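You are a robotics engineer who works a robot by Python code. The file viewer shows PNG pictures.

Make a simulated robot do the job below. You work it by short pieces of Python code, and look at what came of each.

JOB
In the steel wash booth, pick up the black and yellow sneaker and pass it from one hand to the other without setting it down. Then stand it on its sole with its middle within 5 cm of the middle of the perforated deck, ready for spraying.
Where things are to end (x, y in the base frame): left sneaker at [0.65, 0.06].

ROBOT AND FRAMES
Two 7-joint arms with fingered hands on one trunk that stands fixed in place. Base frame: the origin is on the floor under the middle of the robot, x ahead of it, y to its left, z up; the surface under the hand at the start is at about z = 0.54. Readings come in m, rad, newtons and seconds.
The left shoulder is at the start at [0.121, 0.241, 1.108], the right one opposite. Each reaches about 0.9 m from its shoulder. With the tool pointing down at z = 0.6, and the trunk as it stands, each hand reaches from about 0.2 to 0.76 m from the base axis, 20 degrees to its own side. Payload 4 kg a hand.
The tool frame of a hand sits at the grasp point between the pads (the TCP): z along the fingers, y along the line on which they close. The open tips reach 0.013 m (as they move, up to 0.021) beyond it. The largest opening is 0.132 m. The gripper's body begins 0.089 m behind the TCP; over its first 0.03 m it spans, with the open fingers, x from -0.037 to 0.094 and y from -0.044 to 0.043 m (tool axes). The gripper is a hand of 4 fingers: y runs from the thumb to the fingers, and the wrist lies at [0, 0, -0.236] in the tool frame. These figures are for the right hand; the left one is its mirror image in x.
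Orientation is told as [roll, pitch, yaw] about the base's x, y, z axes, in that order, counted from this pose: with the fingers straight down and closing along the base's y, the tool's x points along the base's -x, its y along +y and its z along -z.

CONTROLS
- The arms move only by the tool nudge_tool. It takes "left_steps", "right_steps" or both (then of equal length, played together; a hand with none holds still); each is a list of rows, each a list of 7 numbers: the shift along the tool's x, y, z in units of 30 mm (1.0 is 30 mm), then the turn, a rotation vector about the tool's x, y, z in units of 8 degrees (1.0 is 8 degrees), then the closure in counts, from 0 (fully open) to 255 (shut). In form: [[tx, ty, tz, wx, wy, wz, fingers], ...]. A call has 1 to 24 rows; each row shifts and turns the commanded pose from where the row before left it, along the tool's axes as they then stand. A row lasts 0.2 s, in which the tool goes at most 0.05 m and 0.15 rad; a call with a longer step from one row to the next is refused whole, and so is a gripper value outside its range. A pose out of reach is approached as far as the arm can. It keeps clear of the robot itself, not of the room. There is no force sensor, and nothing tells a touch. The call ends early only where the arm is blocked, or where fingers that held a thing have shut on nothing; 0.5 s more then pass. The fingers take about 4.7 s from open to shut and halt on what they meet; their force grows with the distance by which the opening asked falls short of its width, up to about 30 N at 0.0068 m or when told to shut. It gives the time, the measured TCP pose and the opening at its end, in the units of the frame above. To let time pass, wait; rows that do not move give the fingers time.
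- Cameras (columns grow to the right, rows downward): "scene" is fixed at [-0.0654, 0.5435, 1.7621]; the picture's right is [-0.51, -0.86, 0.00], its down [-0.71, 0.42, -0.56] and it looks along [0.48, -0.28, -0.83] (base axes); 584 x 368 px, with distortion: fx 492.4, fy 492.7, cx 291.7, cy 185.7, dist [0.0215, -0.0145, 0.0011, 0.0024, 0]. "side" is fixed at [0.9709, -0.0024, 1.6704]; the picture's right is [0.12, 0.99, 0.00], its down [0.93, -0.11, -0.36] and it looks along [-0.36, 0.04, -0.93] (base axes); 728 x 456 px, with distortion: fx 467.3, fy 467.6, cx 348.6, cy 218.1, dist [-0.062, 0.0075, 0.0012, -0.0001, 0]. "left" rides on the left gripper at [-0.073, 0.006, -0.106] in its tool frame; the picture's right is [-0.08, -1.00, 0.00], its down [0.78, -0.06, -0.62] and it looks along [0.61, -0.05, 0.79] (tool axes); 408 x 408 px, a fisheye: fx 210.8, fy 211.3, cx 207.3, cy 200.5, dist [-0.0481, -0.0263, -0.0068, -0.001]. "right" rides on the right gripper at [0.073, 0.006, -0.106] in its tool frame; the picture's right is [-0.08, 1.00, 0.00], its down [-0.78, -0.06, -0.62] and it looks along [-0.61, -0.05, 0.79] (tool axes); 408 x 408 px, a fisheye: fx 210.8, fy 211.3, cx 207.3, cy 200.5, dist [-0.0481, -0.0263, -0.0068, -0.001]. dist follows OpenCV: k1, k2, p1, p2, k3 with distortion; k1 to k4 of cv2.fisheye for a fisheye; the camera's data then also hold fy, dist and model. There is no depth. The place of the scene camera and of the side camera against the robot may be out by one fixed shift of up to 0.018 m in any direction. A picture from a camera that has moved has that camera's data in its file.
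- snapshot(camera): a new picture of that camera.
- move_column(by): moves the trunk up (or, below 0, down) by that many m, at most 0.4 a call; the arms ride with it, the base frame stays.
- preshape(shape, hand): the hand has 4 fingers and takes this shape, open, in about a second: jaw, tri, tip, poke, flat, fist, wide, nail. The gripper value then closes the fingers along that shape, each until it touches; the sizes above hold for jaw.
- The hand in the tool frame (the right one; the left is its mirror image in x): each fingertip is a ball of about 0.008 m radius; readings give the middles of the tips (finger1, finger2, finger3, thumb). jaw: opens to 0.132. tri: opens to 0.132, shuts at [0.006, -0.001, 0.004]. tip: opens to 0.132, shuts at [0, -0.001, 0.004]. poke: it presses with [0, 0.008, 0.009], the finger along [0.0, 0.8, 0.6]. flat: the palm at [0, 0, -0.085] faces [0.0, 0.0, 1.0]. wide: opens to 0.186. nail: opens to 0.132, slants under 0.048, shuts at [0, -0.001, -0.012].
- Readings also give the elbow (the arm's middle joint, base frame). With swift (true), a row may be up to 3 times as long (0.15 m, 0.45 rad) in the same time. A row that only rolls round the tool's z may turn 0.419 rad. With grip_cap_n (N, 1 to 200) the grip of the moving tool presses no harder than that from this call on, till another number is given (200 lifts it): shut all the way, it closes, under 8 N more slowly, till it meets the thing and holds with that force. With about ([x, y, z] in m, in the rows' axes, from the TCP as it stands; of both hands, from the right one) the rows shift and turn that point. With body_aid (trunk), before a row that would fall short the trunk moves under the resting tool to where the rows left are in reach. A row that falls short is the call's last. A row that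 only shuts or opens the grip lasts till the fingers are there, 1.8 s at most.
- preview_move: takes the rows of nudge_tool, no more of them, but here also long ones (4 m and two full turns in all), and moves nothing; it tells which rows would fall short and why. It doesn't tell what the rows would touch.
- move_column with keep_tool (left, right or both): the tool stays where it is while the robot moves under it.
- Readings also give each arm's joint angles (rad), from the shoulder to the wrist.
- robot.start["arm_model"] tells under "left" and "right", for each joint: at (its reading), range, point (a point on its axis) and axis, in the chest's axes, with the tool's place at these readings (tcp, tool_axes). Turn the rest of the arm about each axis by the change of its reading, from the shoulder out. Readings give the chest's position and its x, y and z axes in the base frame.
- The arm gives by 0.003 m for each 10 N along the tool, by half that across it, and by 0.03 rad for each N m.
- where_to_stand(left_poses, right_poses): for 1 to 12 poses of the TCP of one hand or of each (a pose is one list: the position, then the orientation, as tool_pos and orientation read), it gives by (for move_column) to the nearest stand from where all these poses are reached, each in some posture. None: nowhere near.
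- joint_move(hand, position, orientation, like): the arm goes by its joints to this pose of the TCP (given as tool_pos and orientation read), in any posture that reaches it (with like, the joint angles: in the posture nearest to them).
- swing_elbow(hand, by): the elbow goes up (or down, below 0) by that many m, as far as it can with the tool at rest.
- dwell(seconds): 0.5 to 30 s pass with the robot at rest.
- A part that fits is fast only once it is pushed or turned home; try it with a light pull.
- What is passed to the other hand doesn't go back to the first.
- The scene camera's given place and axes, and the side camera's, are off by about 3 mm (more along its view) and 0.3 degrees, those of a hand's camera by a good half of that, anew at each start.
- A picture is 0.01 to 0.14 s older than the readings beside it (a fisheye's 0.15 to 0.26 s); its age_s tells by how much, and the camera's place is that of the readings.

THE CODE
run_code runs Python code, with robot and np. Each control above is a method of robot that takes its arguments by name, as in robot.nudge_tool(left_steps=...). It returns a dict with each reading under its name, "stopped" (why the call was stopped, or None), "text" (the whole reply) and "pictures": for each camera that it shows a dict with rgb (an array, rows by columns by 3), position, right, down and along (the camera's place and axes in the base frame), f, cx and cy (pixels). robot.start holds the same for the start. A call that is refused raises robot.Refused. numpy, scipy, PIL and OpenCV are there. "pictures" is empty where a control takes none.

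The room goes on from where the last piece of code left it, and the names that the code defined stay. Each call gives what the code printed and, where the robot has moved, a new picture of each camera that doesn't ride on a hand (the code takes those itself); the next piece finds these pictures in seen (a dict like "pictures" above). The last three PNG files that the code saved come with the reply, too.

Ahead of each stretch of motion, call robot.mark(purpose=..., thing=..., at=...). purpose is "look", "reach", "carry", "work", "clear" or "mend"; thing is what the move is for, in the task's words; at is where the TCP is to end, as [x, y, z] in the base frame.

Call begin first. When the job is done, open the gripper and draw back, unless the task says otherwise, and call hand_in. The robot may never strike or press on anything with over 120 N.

Request:
begin()

```text
The code runs in /workdir/runs/start0.
time: 0.0
left_tool_pos: [0.5096, 0.2953, 0.8779]
left_orientation: [0.001, -0.001, 0.0]
left_width: 0.1315
left_shape: jaw
left_fingertips: [[-0.023, 0.0746, 0.0051], [0.0006, 0.0732, 0.0049], [0.0224, 0.0736, 0.0056], [0.0004, -0.077, 0.0037]]
left_joint angles: [2.834, 0.028, -0.154, 2.059, 0.129, -0.501, 1.312]
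left_elbow: [0.3344, 0.2557, 1.3778]
right_tool_pos: [0.6294, -0.1026, 0.9058]
right_orientation: [0.0, 0.0, -0.001]
right_width: 0.132
right_shape: jaw
right_fingertips: [[0.0229, 0.0736, 0.0049], [0.0002, 0.074, 0.0047], [-0.0229, 0.0739, 0.0047], [0.001, -0.0756, 0.0043]]
right_joint angles: [2.62, -0.105, 0.288, 1.485, -0.176, -0.866, -1.18]
right_elbow: [0.3849, -0.1954, 1.325]
trunk travel left (down, up): [-0.124, 0.227]
chest position: [0.1015, -0.0001, 1.114]
chest axes: [[0.9612, -0.0002, -0.2759], [0.0002, 1.0, 0.0], [0.2759, -0.0001, 0.9612]]
at 0 s; pictures: scene, side
```

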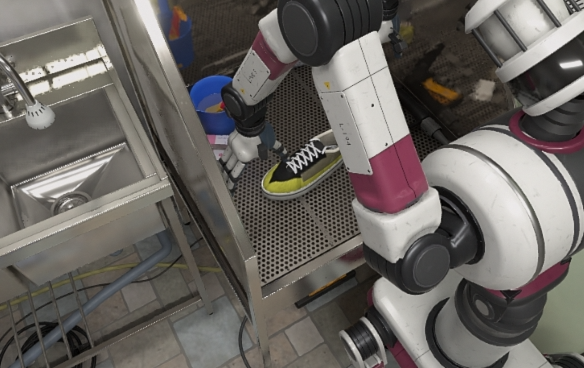

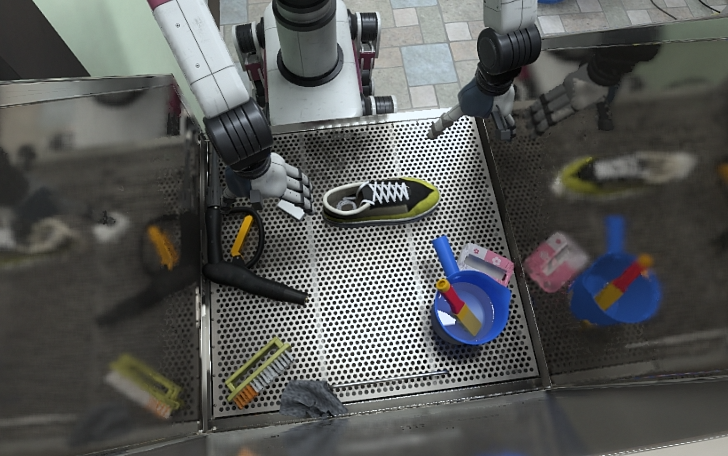

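```python
from PIL import Image
import cv2, json
print(robot.start.keys())
print(robot.start['arm_model'])
pics={}
for c in ['scene','side','left','right']:
    r=robot.snapshot(camera=c)
    p=r['pictures'][c]; pics[c]=p
    print(c,{k:v for k,v in p.items() if k!='rgb'})
def up(p,name,box=None,s=3):
    im=Image.fromarray(np.array(p['rgb']).astype(np.uint8))
    if box: im=im.crop(box)
    im=im.resize((int(im.width*s),int(im.height*s)),Image.LANCZOS); im.save(name)
up(pics['side'],'a.png',(180,80,580,450),3)
up(pics['left'],'b.png',None,2)
up(pics['right'],'c.png',None,2)
print([m for m in dir(robot) if not m.startswith('_')])
```

```text
dict_keys(['stopped', 'text', 'time', 'left_tool_pos', 'left_orientation', 'left_width', 'left_shape', 'left_fingertips', 'left_joint angles', 'left_elbow', 'right_tool_pos', 'right_orientation', 'right_width', 'right_shape', 'right_fingertips', 'right_joint angles', 'right_elbow', 'trunk travel left (down, up)', 'chest position', 'chest axes', 'pictures', 'arm_model'])
{'left': {'at': [2.83424, 0.02758, -0.15394, 2.05931, 0.13003, -0.50126, 1.31284], 'range': [[-1.15192, 2.96706], [-0.40143, 2.56563], [-2.56563, 2.56563], [0.03491, 2.51327], [-2.86234, 2.86234], [-2.00713, 2.00713], [-3.00197, 3.00197]], 'point': [[0.02, 0.1702, 0.0], [0.02, 0.2412, 0.0], [0.0512, 0.244, 0.0981], [0.1524, 0.2553, 0.3178], [0.2438, 0.2706, 0.2666], [0.3921, 0.297, 0.1126], [0.4073, 0.297, 0.0597]], 'axis': [[0.0, -1.0, 0.0], [-0.9531, 0.0, 0.3026], [-0.3025, -0.0276, -0.9528], [-0.1544, 0.9878, 0.0204], [-0.6886, -0.1224, 0.7148], [0.2449, -0.967, 0.0703], [-0.2759, 0.0, 0.9612]], 'slides': [False, False, False, False, False, False, False], 'tcp': [0.4573, 0.297, -0.1146], 'tool_axes': [[-0.9612, 0.0003, -0.2759], [0.0003, 1.0, 0.0001], [0.2759, 0.0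, -0.9612]]}, 'right': {'at': [2.61887, -0.10559, 0.28728, 1.48528, -0.1761, -0.86516, -1.18019], 'range': [[-1.15192, 2.96706], [-0.40143, 2.56563], [-2.56563, 2.56563], [0.03491, 2.51327], [-2.86234, 2.86234], [-2.00713, 2.00713], [-3.00197, 3.00197]], 'point': [[0.02, -0.1702, 0.0], [0.02, -0.2412, 0.0], [0.0711, -0.2303, 0.0887], [0.2152, -0.1965, 0.2804], [0.3149, -0.1646, 0.2643], [0.4992, -0.1022, 0.1718], [0.5144, -0.1022, 0.119]], 'axis': [[0.0, -1.0, 0.0], [0.8665, 0.0, -0.4992], [0.4964, 0.1053, 0.8616], [-0.2959, 0.9537, 0.0539], [0.8555, 0.2897, -0.4291], [0.3658, -0.9248, 0.105], [0.276, 0.0, -0.9612]], 'slides': [False, False, False, False, False, False, False], 'tcp': [0.5644, -0.1022, -0.0553], 'tool_axes': [[-0.9612, 0.0002, -0.276], [0.0002, 1.0, 0.0001], [0.276, 0.0, -0.9612]]}}
scene {'position': array([-0.0654,  0.5435,  1.7621]), 'right': array([-0.5105, -0.8599,  0.    ]), 'down': array([-0.7143,  0.4241, -0.5568]), 'along': array([ 0.4787, -0.2842, -0.8307]), 'f': 492.4, 'cx': 291.7, 'cy': 185.7, 'fy': 492.7, 'dist': array([ 0.0215, -0.0145,  0.0011,  0.0024,  0.    ]), 'model': 'radial', 'age_s': 0.107}
side {'position': array([ 0.9709, -0.0024,  1.6704]), 'right': array([0.1165, 0.9932, 0.    ]), 'down': array([ 0.9258, -0.1086, -0.3622]), 'along': array([-0.3597,  0.0422, -0.9321]), 'f': 467.3, 'cx': 348.6, 'cy': 218.1, 'fy': 467.6, 'dist': array([-0.062 ,  0.0075,  0.0012, -0.0001,  0.    ]), 'model': 'radial', 'age_s': 0.076}
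left {'position': array([0.5839, 0.3029, 0.9837]), 'right': array([ 7.560e-02, -9.971e-01, -7.000e-04]), 'down': array([-0.7853, -0.0599,  0.6162]), 'along': array([-0.6145, -0.0461, -0.7875]), 'f': 210.8, 'cx': 207.3, 'cy': 200.5, 'fy': 211.3, 'dist': array([-0.0481, -0.0263, -0.0068, -0.001 ]), 'model': 'fisheye', 'age_s': 0.199}
right {'position': array([ 0.5552, -0.0972,  1.0109]), 'right': array([ 7.690e-02,  9.971e-01, -2.000e-04]), 'down': array([ 0.7847, -0.0604,  0.617 ]), 'along': array([ 0.6151, -0.0475, -0.787 ]), 'f': 210.8, 'cx': 207.3, 'cy': 200.5, 'fy': 211.3, 'dist': array([-0.0481, -0.0263, -0.0068, -0.001 ]), 'model': 'fisheye', 'age_s': 0.21}
['Refused', 'start']
at 0 s; pictures: a.png, b.png, c.png
```

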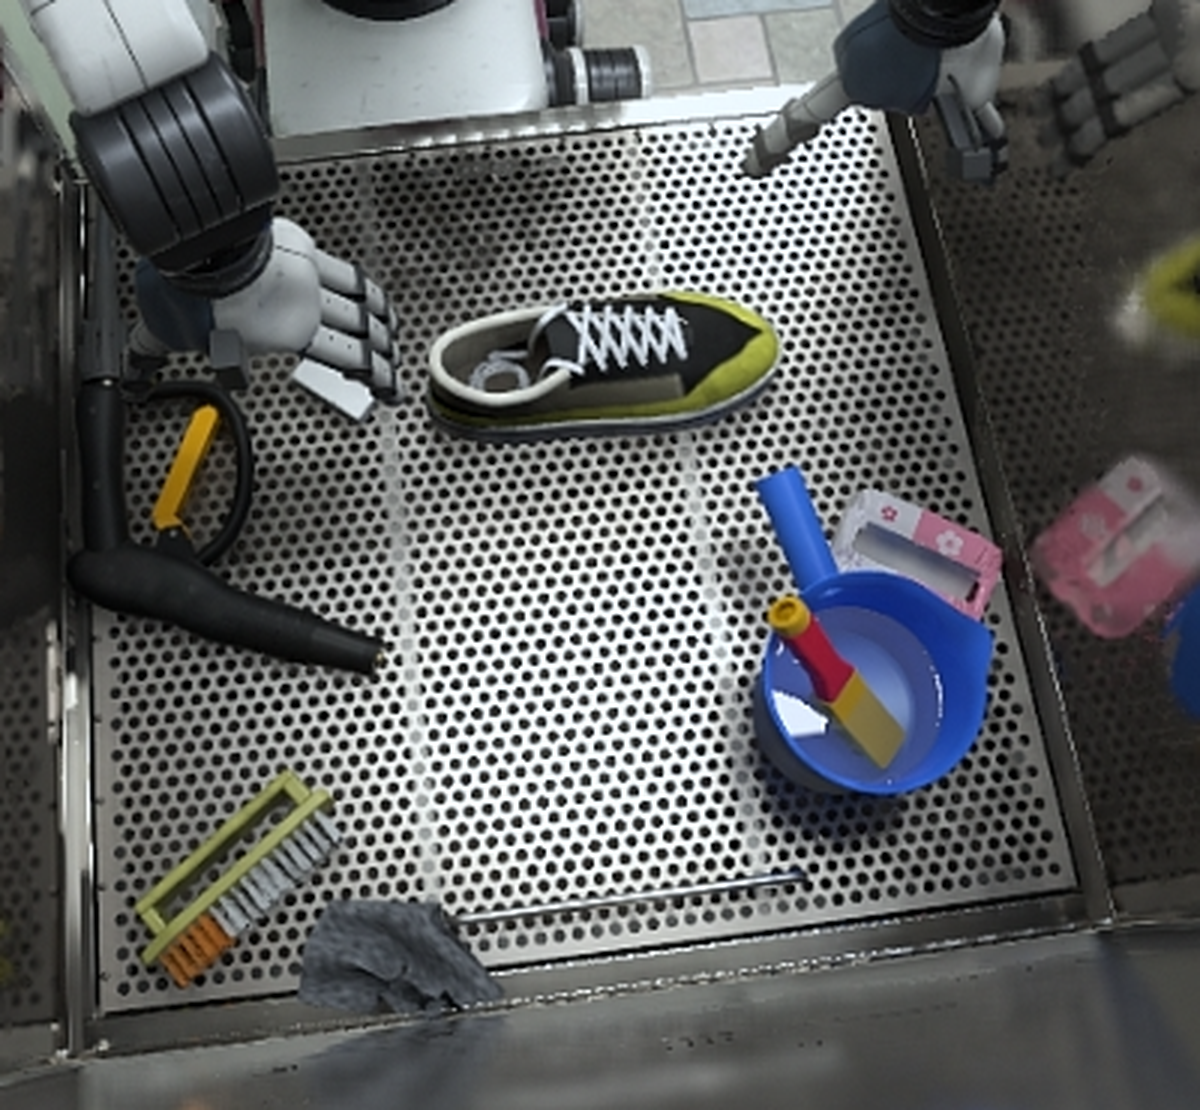

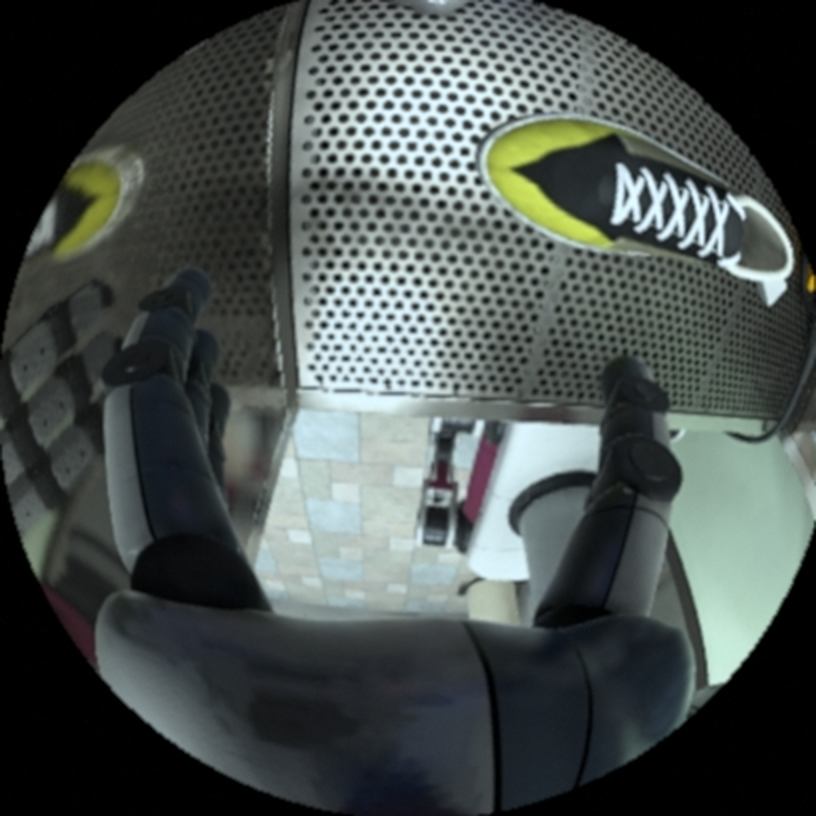

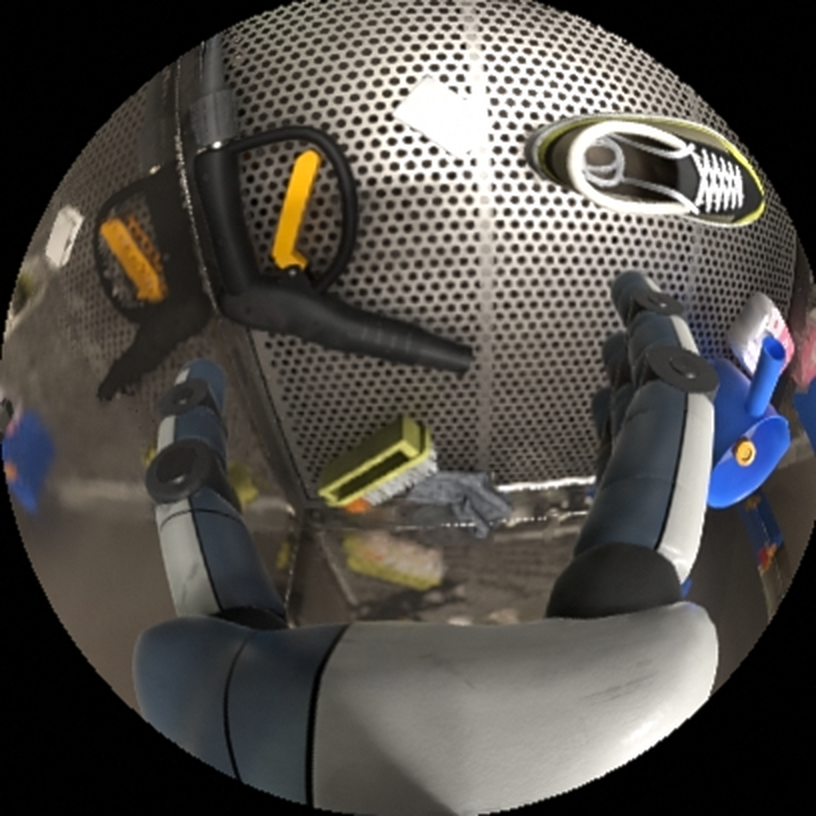

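```python
from scipy.spatial.transform import Rotation as Rot
from PIL import ImageDraw
def camR(p): return np.array([p['right'],p['down'],p['along']],float)
def K(p): return np.array([[p['f'],0,p['cx']],[0,p['fy'],p['cy']],[0,0,1.]])
def proj(p,X):
    X=np.atleast_2d(np.array(X,float)); Y=(X-np.array(p['position']))@camR(p).T
    if p['model']=='fisheye':
        r=np.hypot(Y[:,0],Y[:,1]); th=np.arctan2(r,Y[:,2]); k=p['dist']
        td=th*(1+k[0]*th**2+k[1]*th**4+k[2]*th**6+k[3]*th**8)
        return np.c_[p['f']*td*Y[:,0]/r+p['cx'],p['fy']*td*Y[:,1]/r+p['cy']]
    return cv2.projectPoints(Y,np.zeros(3),np.zeros(3),K(p),np.array(p['dist'],float))[0].reshape(-1,2)
def ray(p,uv):
    uv=np.array(uv,float).reshape(1,1,2)
    if p['model']=='fisheye':
        a=(uv[0,0]-[p['cx'],p['cy']])/[p['f'],p['fy']]; td=np.linalg.norm(a); k=p['dist']
        T=np.linspace(0,1.3,3000); D=T*(1+k[0]*T**2+k[1]*T**4+k[2]*T**6+k[3]*T**8); th=np.interp(td,D,T)
        d=np.r_[np.sin(th)*a/td,np.cos(th)]
    else:
        a=cv2.undistortPoints(uv,K(p),np.array(p['dist'],float))[0,0]; d=np.r_[a,1]
    d=camR(p).T@d; return d/np.linalg.norm(d)
def onz(p,uv,z):
    d=ray(p,uv); o=np.array(p['position']); return o+d*(z-o[2])/d[2]
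def tri(*obs):
    A=np.zeros((3,3));b=np.zeros(3)
    for p,uv in obs:
        d=ray(p,uv);M=np.eye(3)-np.outer(d,d);A+=M;b+=M@np.array(p['position'])
    X=np.linalg.solve(A,b); return X,[np.round(proj(p,X)[0]-uv,1) for p,uv in obs]
def zoom(p,name,box,s,pts=None,grid=10,lines=None):
    im=Image.fromarray(np.array(p['rgb']).astype(np.uint8)).crop(box)
    im=im.resize((int(im.width*s),int(im.height*s)),Image.BICUBIC); d=ImageDraw.Draw(im)
    f=lambda u,v:((u-box[0]+.5)*s,(v-box[1]+.5)*s)
    if grid:
        for u in range((box[0]//grid+1)*grid,box[2],grid):
            x,_=f(u,0); d.line([x,0,x,8],fill='red'); d.text((x-8,9),str(u),fill='red')
        for v in range((box[1]//grid+1)*grid,box[3],grid):
            _,y=f(0,v); d.line([0,y,8,y],fill='red'); d.text((10,y-5),str(v),fill='red')
    if pts is not None:
        for i,(u,v) in enumerate(proj(p,pts)):
            x,y=f(u,v); d.ellipse([x-3,y-3,x+3,y+3],outline='magenta',fill='magenta')
    if lines is not None:
        for L in lines:
            d.line([f(u,v) for u,v in proj(p,L)],fill='cyan',width=1)
    if name: im.save(name)
    return im
np.set_printoptions(precision=4,suppress=True)
zoom(pics['side'],'a.png',(310,160,450,245),8)
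zoom(pics['scene'],'b.png',(245,115,365,215),8)
a=zoom(pics['left'],None,(228,45,408,165),6); b=zoom(pics['right'],None,(240,40,400,130),6)
im=Image.new('RGB',(1080,720+540)); im.paste(a,(0,0)); im.paste(b,(0,720)); im.save('c.png')
```

```text
at 0 s; pictures: a.png, b.png, c.png
```

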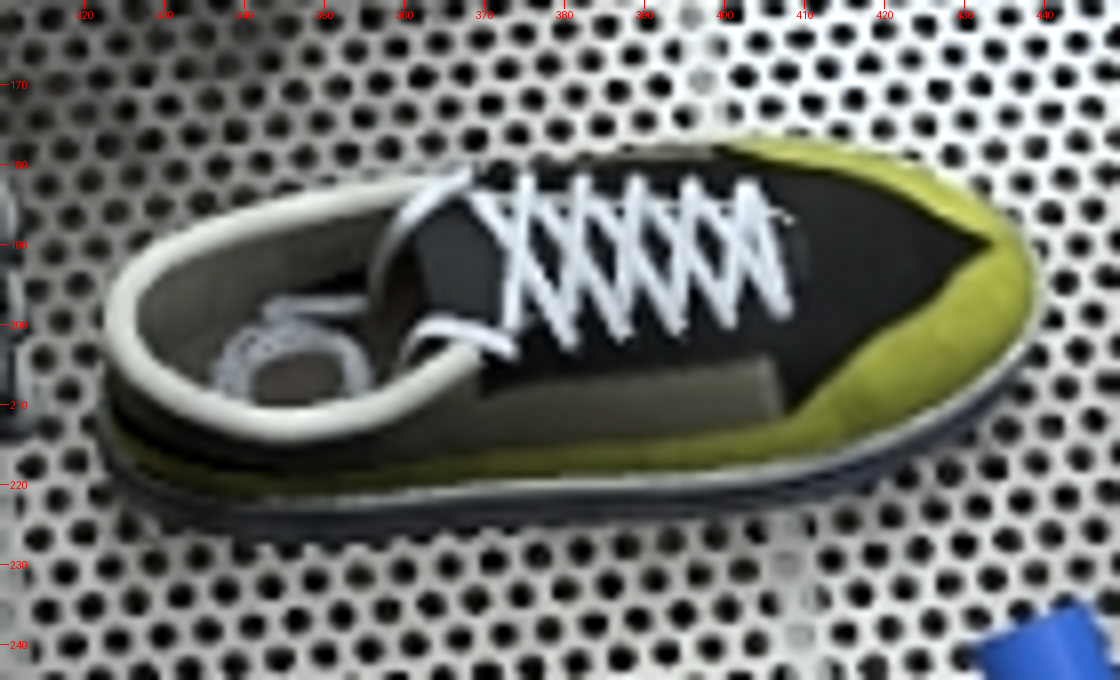

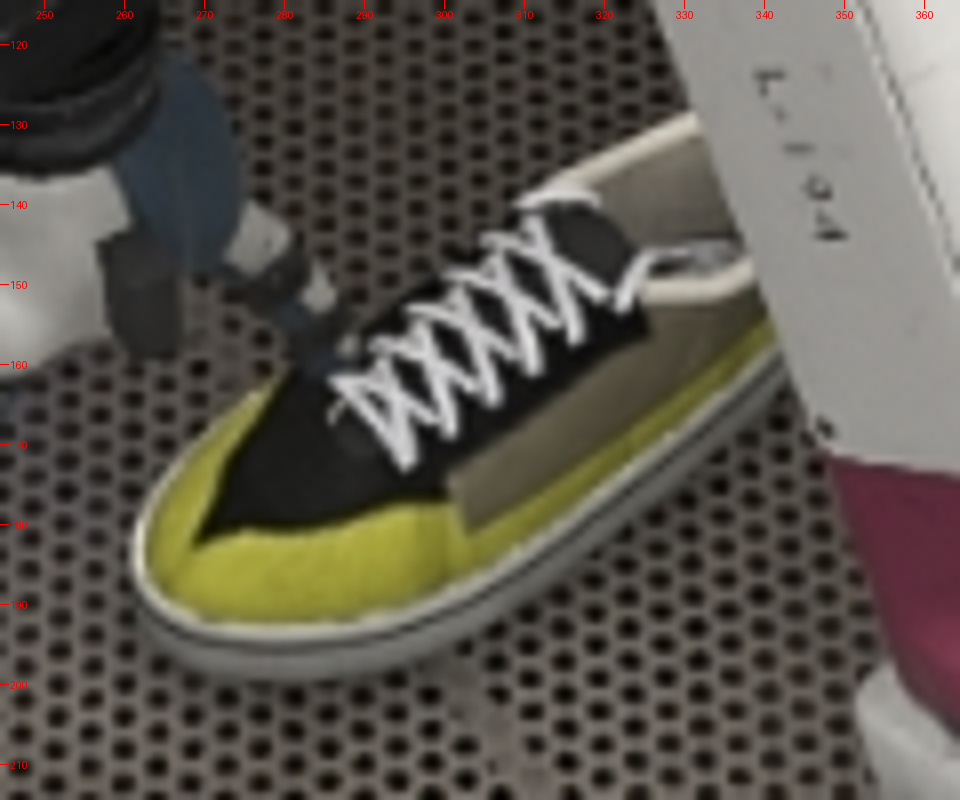

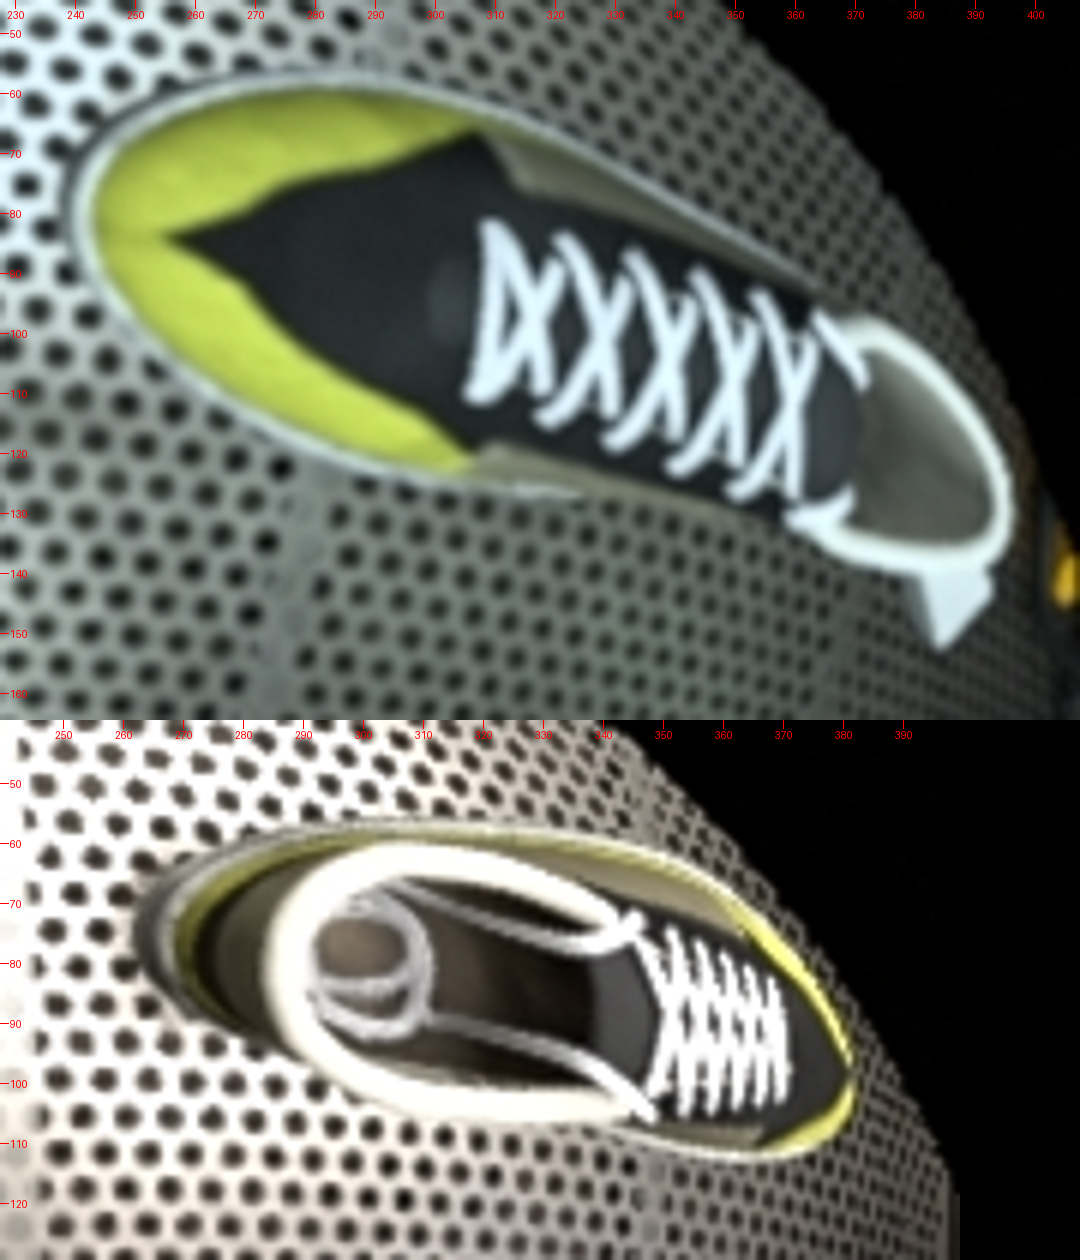

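```python
S,C,L,Rr=pics['side'],pics['scene'],pics['left'],pics['right']
F={'tip':[(433.2,189.7),(268.5,182.7),(254.7,84),(381.5,98.5)],
'f+':[(407.5,198.5),(286.5,161.8),(309.3,82),(370,102.5)],
'f-':[(403,182.5),(295,172.5),(306.3,111),(368.3,83)],
'r+':[(373.5,203.3),(310,139.7),(363.5,97),(348,105.5)],
'r-':[(368,181.5),(322,152.8),(359.5,130.8),(345.3,72)]}
for k,v in F.items():
    o=list(zip([S,C,L,Rr],v))
    print(k,'all',tri(*o)); print('   fixed',tri(*o[:2])); print('   hands',tri(*o[2:]))
print('heel',tri((S,(324.5,198.5)),(Rr,(287.3,82)),(L,(394,130))),tri((Rr,(287.3,82)),(L,(394,130))))
for n,uv in {'fl':(473,117),'bl':(539,376),'br':(214,418),'fr':(210,143),'dipper':(472,305),'handle':(440,239),'noz':(306,299),'sponge':(303,217)}.items(): print(n,onz(S,uv,0.54))
zoom(S,'a.png',(0,0,728,456),2,grid=50,pts=[[.65,.06,.54],robot.start['left_tool_pos'],robot.start['right_tool_pos'],L['position'],Rr['position']])
zoom(C,'b.png',(0,0,584,368),2.5,grid=50,pts=[[.65,.06,.54],robot.start['left_tool_pos'],robot.start['right_tool_pos'],L['position'],Rr['position']])
```

```text
tip all (array([0.5635, 0.2376, 0.725 ]), [array([1.1, 1.1]), array([0.3, 2.4]), array([4.9, 1.8]), array([1.2, 2.1])])
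   fixed (array([0.5647, 0.2354, 0.7326]), [array([0.8, 0.3]), array([0.8, 0. ])])
   hands (array([0.5623, 0.2422, 0.7165]), [array([-0.2,  1.3]), array([-0. ,  0.7])])
f+ all (array([0.5847, 0.1731, 0.7437]), [array([0.9, 0.7]), array([-0. ,  2.7]), array([4.5, 2.6]), array([0.8, 2.7])])
   fixed (array([0.5866, 0.1709, 0.7514]), [array([0.4, 0.1]), array([0.3, 0. ])])
   hands (array([0.5834, 0.177 , 0.7372]), [array([-0.4,  1.8]), array([-0. ,  1.4])])
f- all (array([0.5454, 0.1701, 0.743 ]), [array([1. , 0.6]), array([0.4, 2.4]), array([4.2, 1.7]), array([0.9, 2. ])])
   fixed (array([0.5475, 0.1682, 0.7498]), [array([0.7, 0.2]), array([ 0.6, -0. ])])
   hands (array([0.5434, 0.1735, 0.7368]), [array([-0.2,  1.2]), array([-0. ,  0.7])])
r+ all (array([0.5983, 0.095 , 0.7689]), [array([0.5, 0.9]), array([-0.1,  2.8]), array([3.6, 2.8]), array([0.5, 2.7])])
   fixed (array([0.5999, 0.0935, 0.7777]), [array([0.2, 0.1]), array([0.1, 0. ])])
   hands (array([0.5974, 0.0983, 0.763 ]), [array([-0.3,  1.2]), array([-0. ,  1.3])])
r- all (array([0.5465, 0.0901, 0.7687]), [array([0.5, 0.8]), array([0.3, 2.8]), array([3.2, 2.5]), array([1.1, 2.9])])
   fixed (array([0.5488, 0.0892, 0.777 ]), [array([0.3, 0.1]), array([ 0.3, -0. ])])
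   hands (array([0.5445, 0.0924, 0.7626]), [array([-0.4,  1.6]), array([-0.1,  1.4])])
heel (array([ 0.5766, -0.0046,  0.7657]), [array([1.3, 2. ]), array([-0.6,  0. ]), array([0.6, 2.9])]) (array([ 0.5788, -0.0029,  0.7635]), [array([-0. ,  1.6]), array([-0.2,  1. ])])
fl [0.2682 0.438  0.54  ]
bl [0.9775 0.4433 0.54  ]
br [ 0.979 -0.309  0.54 ]
fr [ 0.2663 -0.3091  0.54  ]
dipper [0.7948 0.3207 0.54  ]
handle [0.6188 0.2742 0.54  ]
noz [ 0.7324 -0.0789  0.54  ]
sponge [ 0.5178 -0.0686  0.54  ]
at 0 s; pictures: a.png, b.png
```

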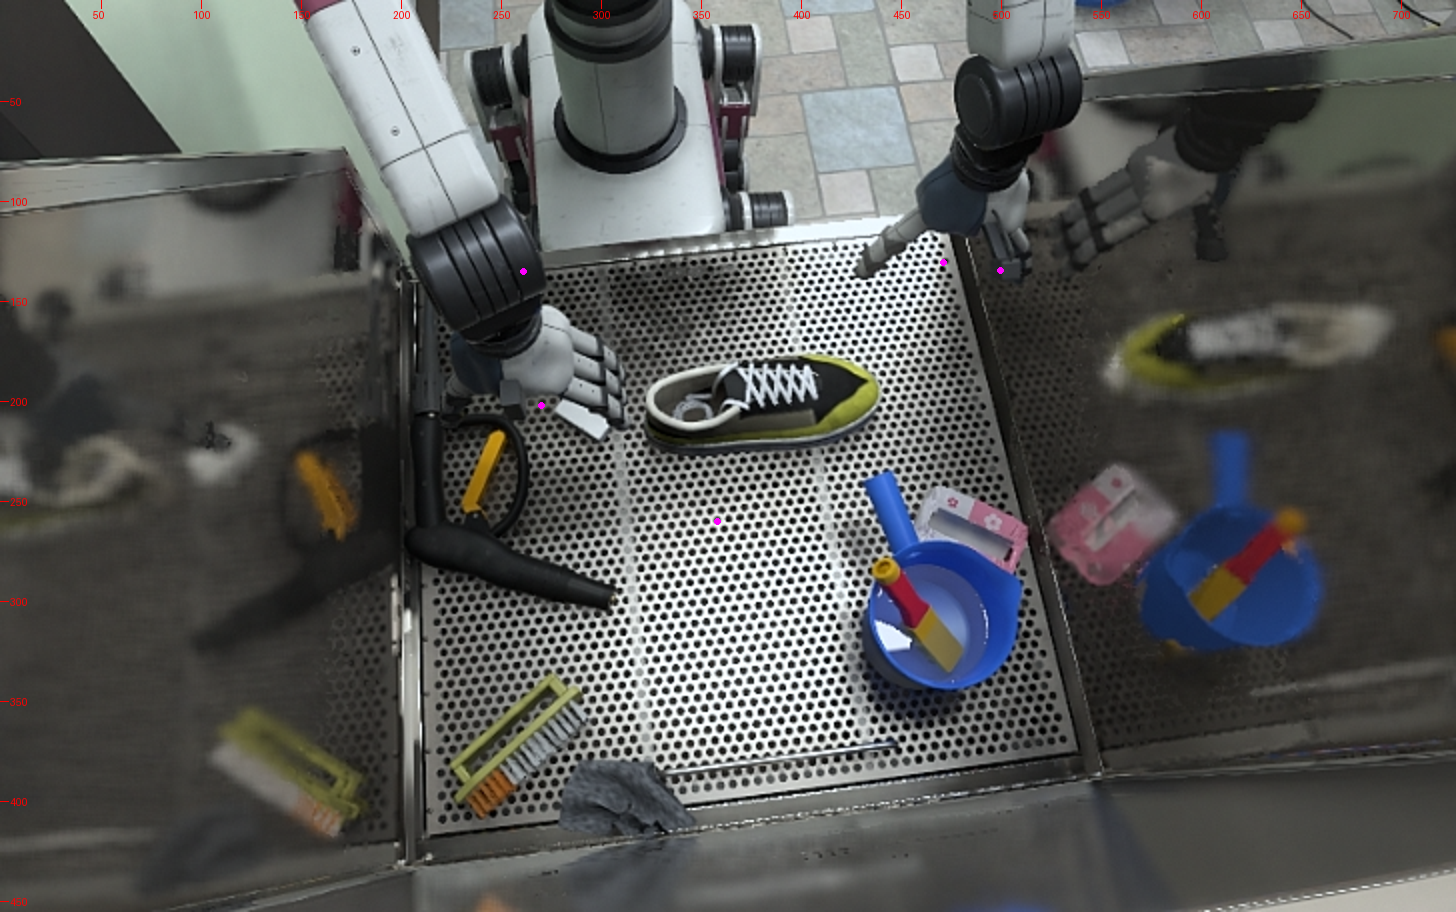

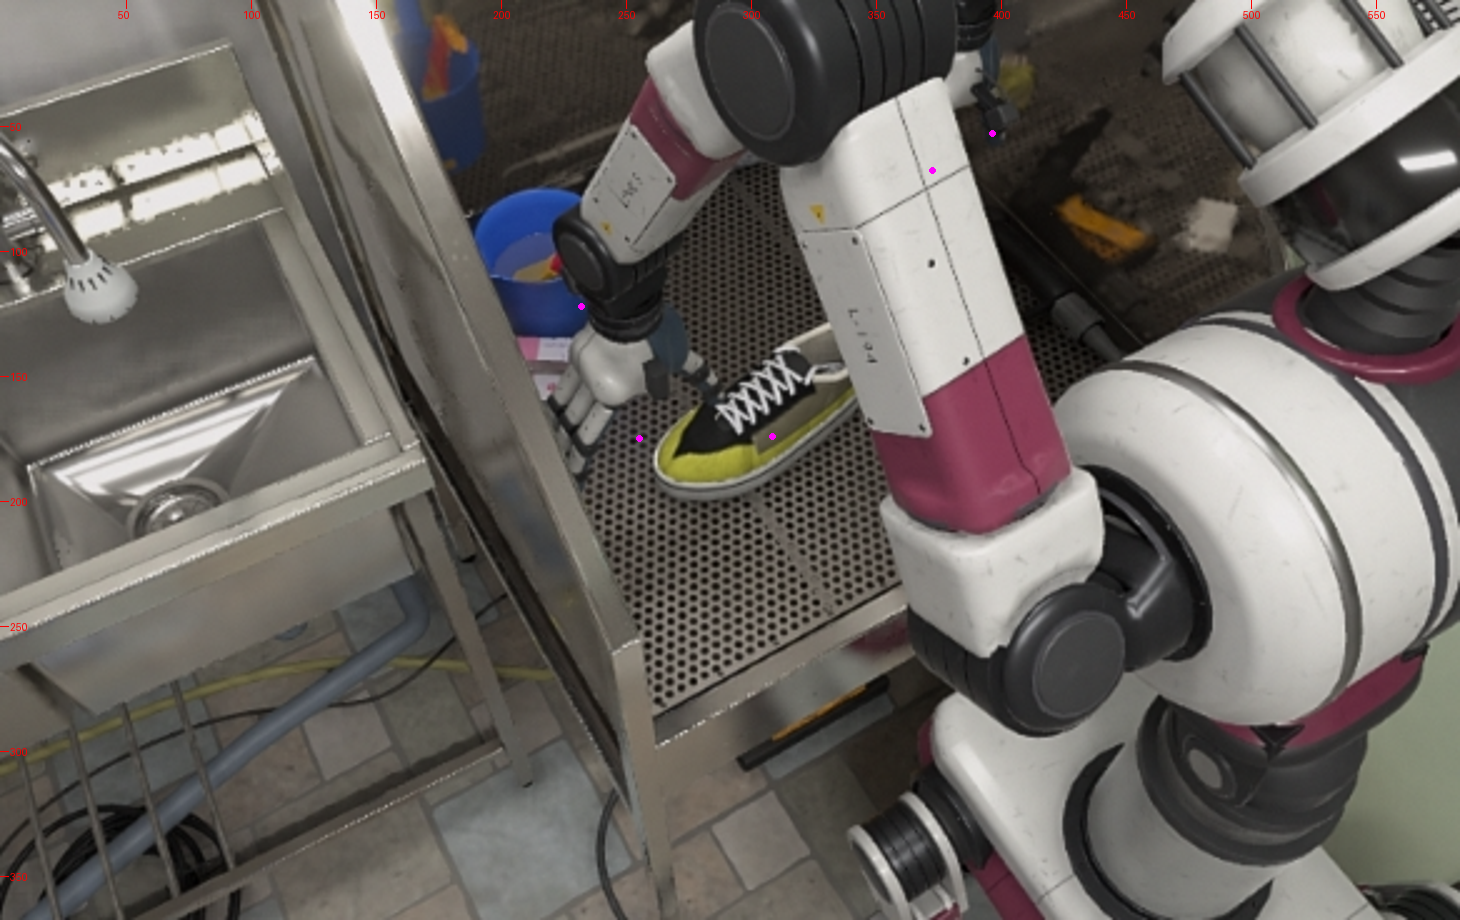

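```python
from scipy.optimize import least_squares
def shifted(p,s):
    q=dict(p); q['position']=np.array(p['position'])+s; return q
def res(s):
    r=[]
    for k,v in F.items():
        o=list(zip([shifted(S,s),shifted(C,s),L,Rr],v)); X,_=tri(*o)
        for p,uv in o: r+=list(proj(p,X)[0]-uv)
    return r
sol=least_squares(res,np.zeros(3)); SH=sol.x; print(SH,np.std(sol.fun))
S2,C2=shifted(S,SH),shifted(C,SH)
P0={k:tri(*zip([S2,C2,L,Rr],v))[0] for k,v in F.items()}; print(P0)
def ortho(p,z,xr,yr,res=0.001):
    xs=np.arange(xr[0],xr[1],res); ys=np.arange(yr[0],yr[1],res)
    Y,X=np.meshgrid(ys,xs); uv=proj(p,np.c_[X.ravel(),Y.ravel(),np.full(X.size,z)]).astype(np.float32)
    return cv2.remap(np.array(p['rgb']).astype(np.uint8),uv[:,0].reshape(X.shape),uv[:,1].reshape(X.shape),cv2.INTER_CUBIC)
def hp(a):
    g=a.mean(2).astype(np.float32); g=g-cv2.GaussianBlur(g,(0,0),6); return g/ (np.sqrt(cv2.GaussianBlur(g*g,(0,0),8))+1e-3)
for z in np.arange(0.655,0.71,0.0025):
    o=[]
    for a,b,xr,yr in [(S2,L,(.40,.50),(.15,.33)),(S2,C2,(.40,.50),(.15,.30)),(S2,Rr,(.63,.69),(-.1,.05)),(L,C2,(.40,.50),(.15,.30))]:
        o.append((hp(ortho(a,z,xr,yr))*hp(ortho(b,z,xr,yr))).mean())
    print(round(z,4),np.round(o,2))
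ims=[ortho(p,0.68,(.3,1.05),(-.35,.45),0.00125) for p in (S2,C2,L,Rr)]
Image.fromarray(np.vstack([np.hstack(ims[:2]),np.hstack(ims[2:])])).save('a.png')
```

```text
[-0.0027  0.0051 -0.016 ] 0.6843330048235998
{'tip': array([0.5621, 0.2412, 0.7168]), 'f+': array([0.5836, 0.1765, 0.7365]), 'f-': array([0.544 , 0.1735, 0.7356]), 'r+': array([0.5973, 0.0985, 0.7625]), 'r-': array([0.5452, 0.0937, 0.762 ])}
0.655 [ 0.03  0.12 -0.31 -0.06]
0.6575 [ 0.21  0.37 -0.23 -0.13]
0.66 [ 0.42 -0.04  0.08 -0.34]
0.6625 [ 0.57 -0.42  0.47 -0.25]
0.665 [ 0.6  -0.09  0.71  0.31]
0.6675 [0.47 0.48 0.62 0.84]
0.67 [0.22 0.34 0.26 0.75]
0.6725 [-0.05 -0.28 -0.14  0.11]
0.675 [-0.26 -0.27 -0.3  -0.4 ]
0.6775 [-0.3   0.41 -0.09 -0.41]
0.68 [-0.16  0.61  0.39 -0.26]
0.6825 [ 0.11 -0.01  0.79 -0.33]
0.685 [ 0.39 -0.35  0.78 -0.35]
0.6875 [0.56 0.24 0.37 0.03]
0.69 [ 0.56  0.75 -0.1   0.51]
0.6925 [ 0.42  0.25 -0.3   0.49]
0.695 [ 0.25 -0.31 -0.14  0.04]
0.6975 [ 0.13  0.13  0.18 -0.18]
0.7 [ 0.09  0.8   0.35 -0.02]
0.7025 [0.09 0.46 0.22 0.1 ]
0.705 [ 0.09 -0.26 -0.06  0.01]
0.7075 [ 0.06  0.01 -0.2  -0.06]
at 0 s; pictures: a.png
```

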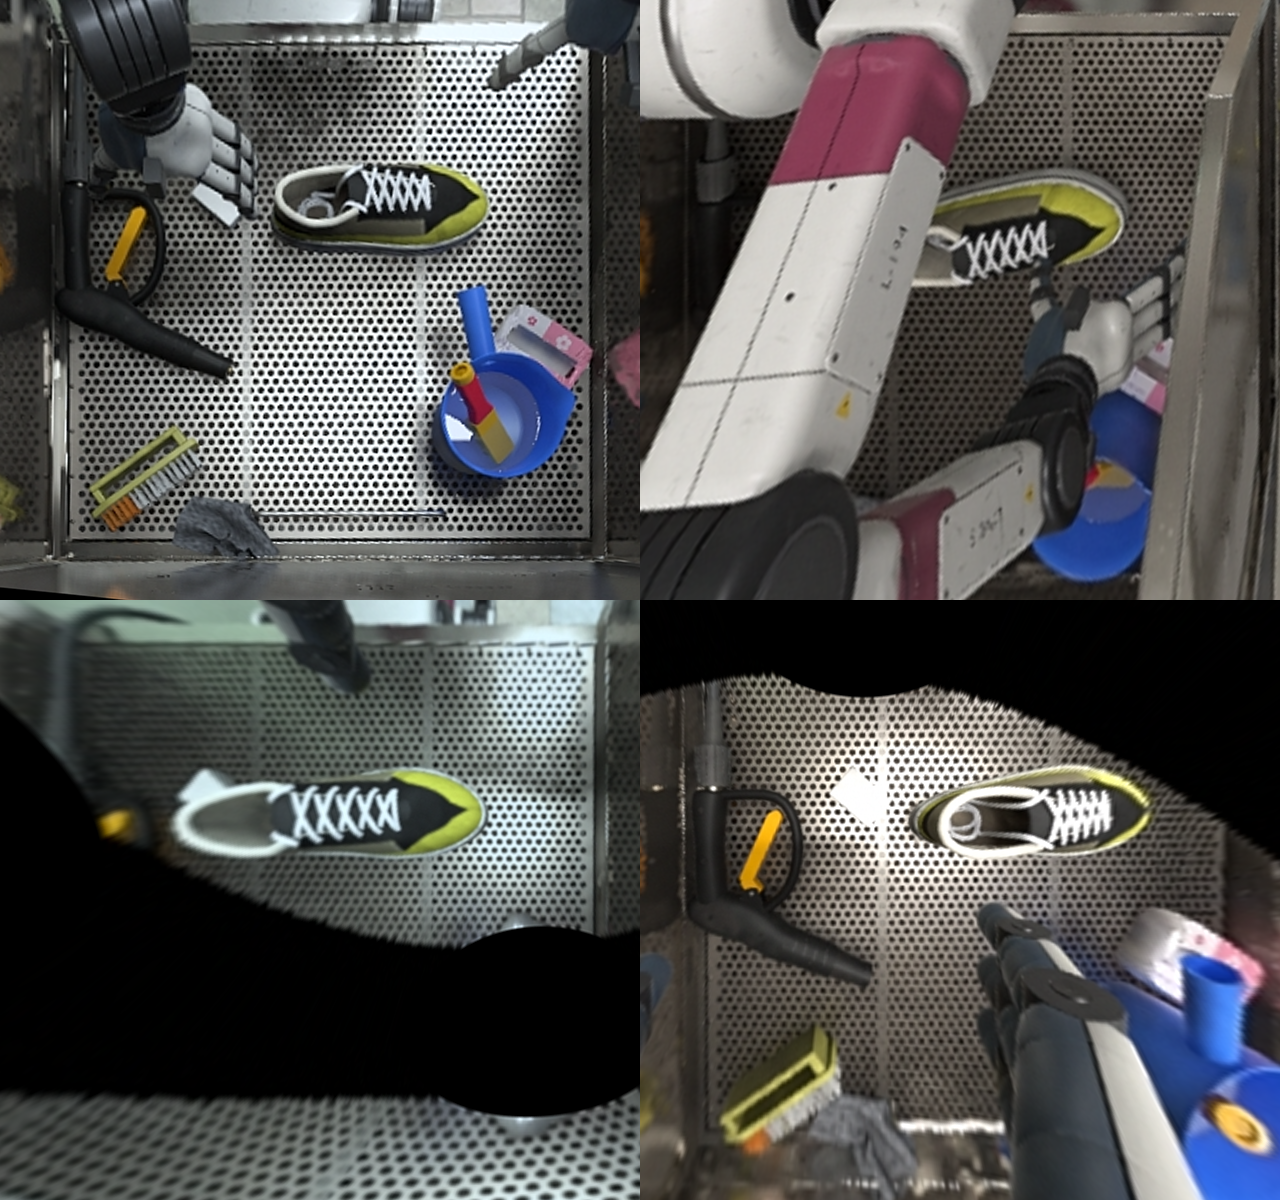

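```python
ZD=0.666
def orthog(p,z,xr,yr,res=0.0004,g=0.02):
    im=Image.fromarray(ortho(p,z,xr,yr,res)); d=ImageDraw.Draw(im,'RGBA')
    for x in np.arange(np.ceil(xr[0]/g)*g,xr[1],g):
        v=(x-xr[0])/res; d.line([0,v,im.width,v],fill=(255,0,0,90)); d.text((0,v),'%.2f'%x,fill='red')
    for y in np.arange(np.ceil(yr[0]/g)*g,yr[1],g):
        u=(y-yr[0])/res; d.line([u,0,u,im.height],fill=(255,0,0,90)); d.text((u+1,0),'%.2f'%y,fill='red')
    return np.array(im)
ims=[orthog(p,0.692,(.5,.64),(-.04,.29),0.00033) for p in (S2,C2,L,Rr)]
Image.fromarray(np.vstack(ims)).save('a.png')
print('patch top front +x',tri((S2,(405.5,204)),(L,(314,75.5)),(Rr,(366,107.5))))
print('patch bot front +x',tri((S2,(407.3,211.7)),(L,(307,66)),(Rr,(365.5,110.5))))
print('patch top front -x',tri((C2,(300.3,174)),(L,(309,118))))
print('handle end',tri((S2,(440,240)),(Rr,(386,173))))
print('brush top',tri((S2,(442,284.5)),(Rr,(371.5,226))))
print('nozzle',tri((S2,(306,299)),(Rr,(235,179))))
for n,uv in {'fl':(473,117),'bl':(539,376),'br':(214,418),'fr':(210,143),'sp1':(303,213),'sp2':(299,219),'sp3':(277,205)}.items(): print(n,onz(S2,uv,ZD))
def ony(p,uv,y):
    d=ray(p,uv); o=np.array(p['position']); return o+d*(y-o[1])/d[1]
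print('right wall top',ony(S2,(172,75),-0.29),ony(S2,(0,82),-0.29))
print('left wall top',ony(S2,(545,37),0.415),ony(S2,(727,19),0.415),ony(C2,(255,257),0.415),ony(C2,(150,0),0.415))
zoom(S2,'b.png',(400,0,580,170),6); zoom(C2,'c.png',(200,70,310,210),7)
```

```text
patch top front +x (array([0.5956, 0.1692, 0.7336]), [array([0.1, 0.3]), array([-0.1,  1.5]), array([0.1, 0.9])])
patch bot front +x (array([0.6063, 0.1752, 0.7225]), [array([ 1.2, -1.1]), array([0.3, 2. ]), array([-1.2,  1.9])])
patch top front -x (array([0.5356, 0.1649, 0.7324]), [array([ 0., -0.]), array([-0.1, -0. ])])
handle end (array([0.6972, 0.2169, 0.781 ]), [array([ 0.3, -0.5]), array([-0.4,  0.2])])
brush top (array([0.7937, 0.1955, 0.8138]), [array([-0.1,  0.2]), array([ 0.2, -0.1])])
nozzle (array([ 0.7637, -0.0626,  0.6854]), [array([ 0.1, -0. ]), array([-0.1,  0. ])])
fl [0.3538 0.3879 0.666 ]
bl [0.9739 0.3924 0.666 ]
br [ 0.9753 -0.2653  0.666 ]
fr [ 0.3521 -0.2654  0.666 ]
sp1 [ 0.5623 -0.0543  0.666 ]
sp2 [ 0.5758 -0.0646  0.666 ]
sp3 [ 0.5355 -0.1122  0.666 ]
right wall top [ 0.304  -0.29    0.8685] [ 0.6607 -0.29    1.309 ]
left wall top [0.4233 0.415  1.0192] [0.6712 0.415  1.3173] [0.2799 0.415  0.9791] [0.5405 0.415  1.3235]
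at 0 s; pictures: a.png, b.png, c.png
```

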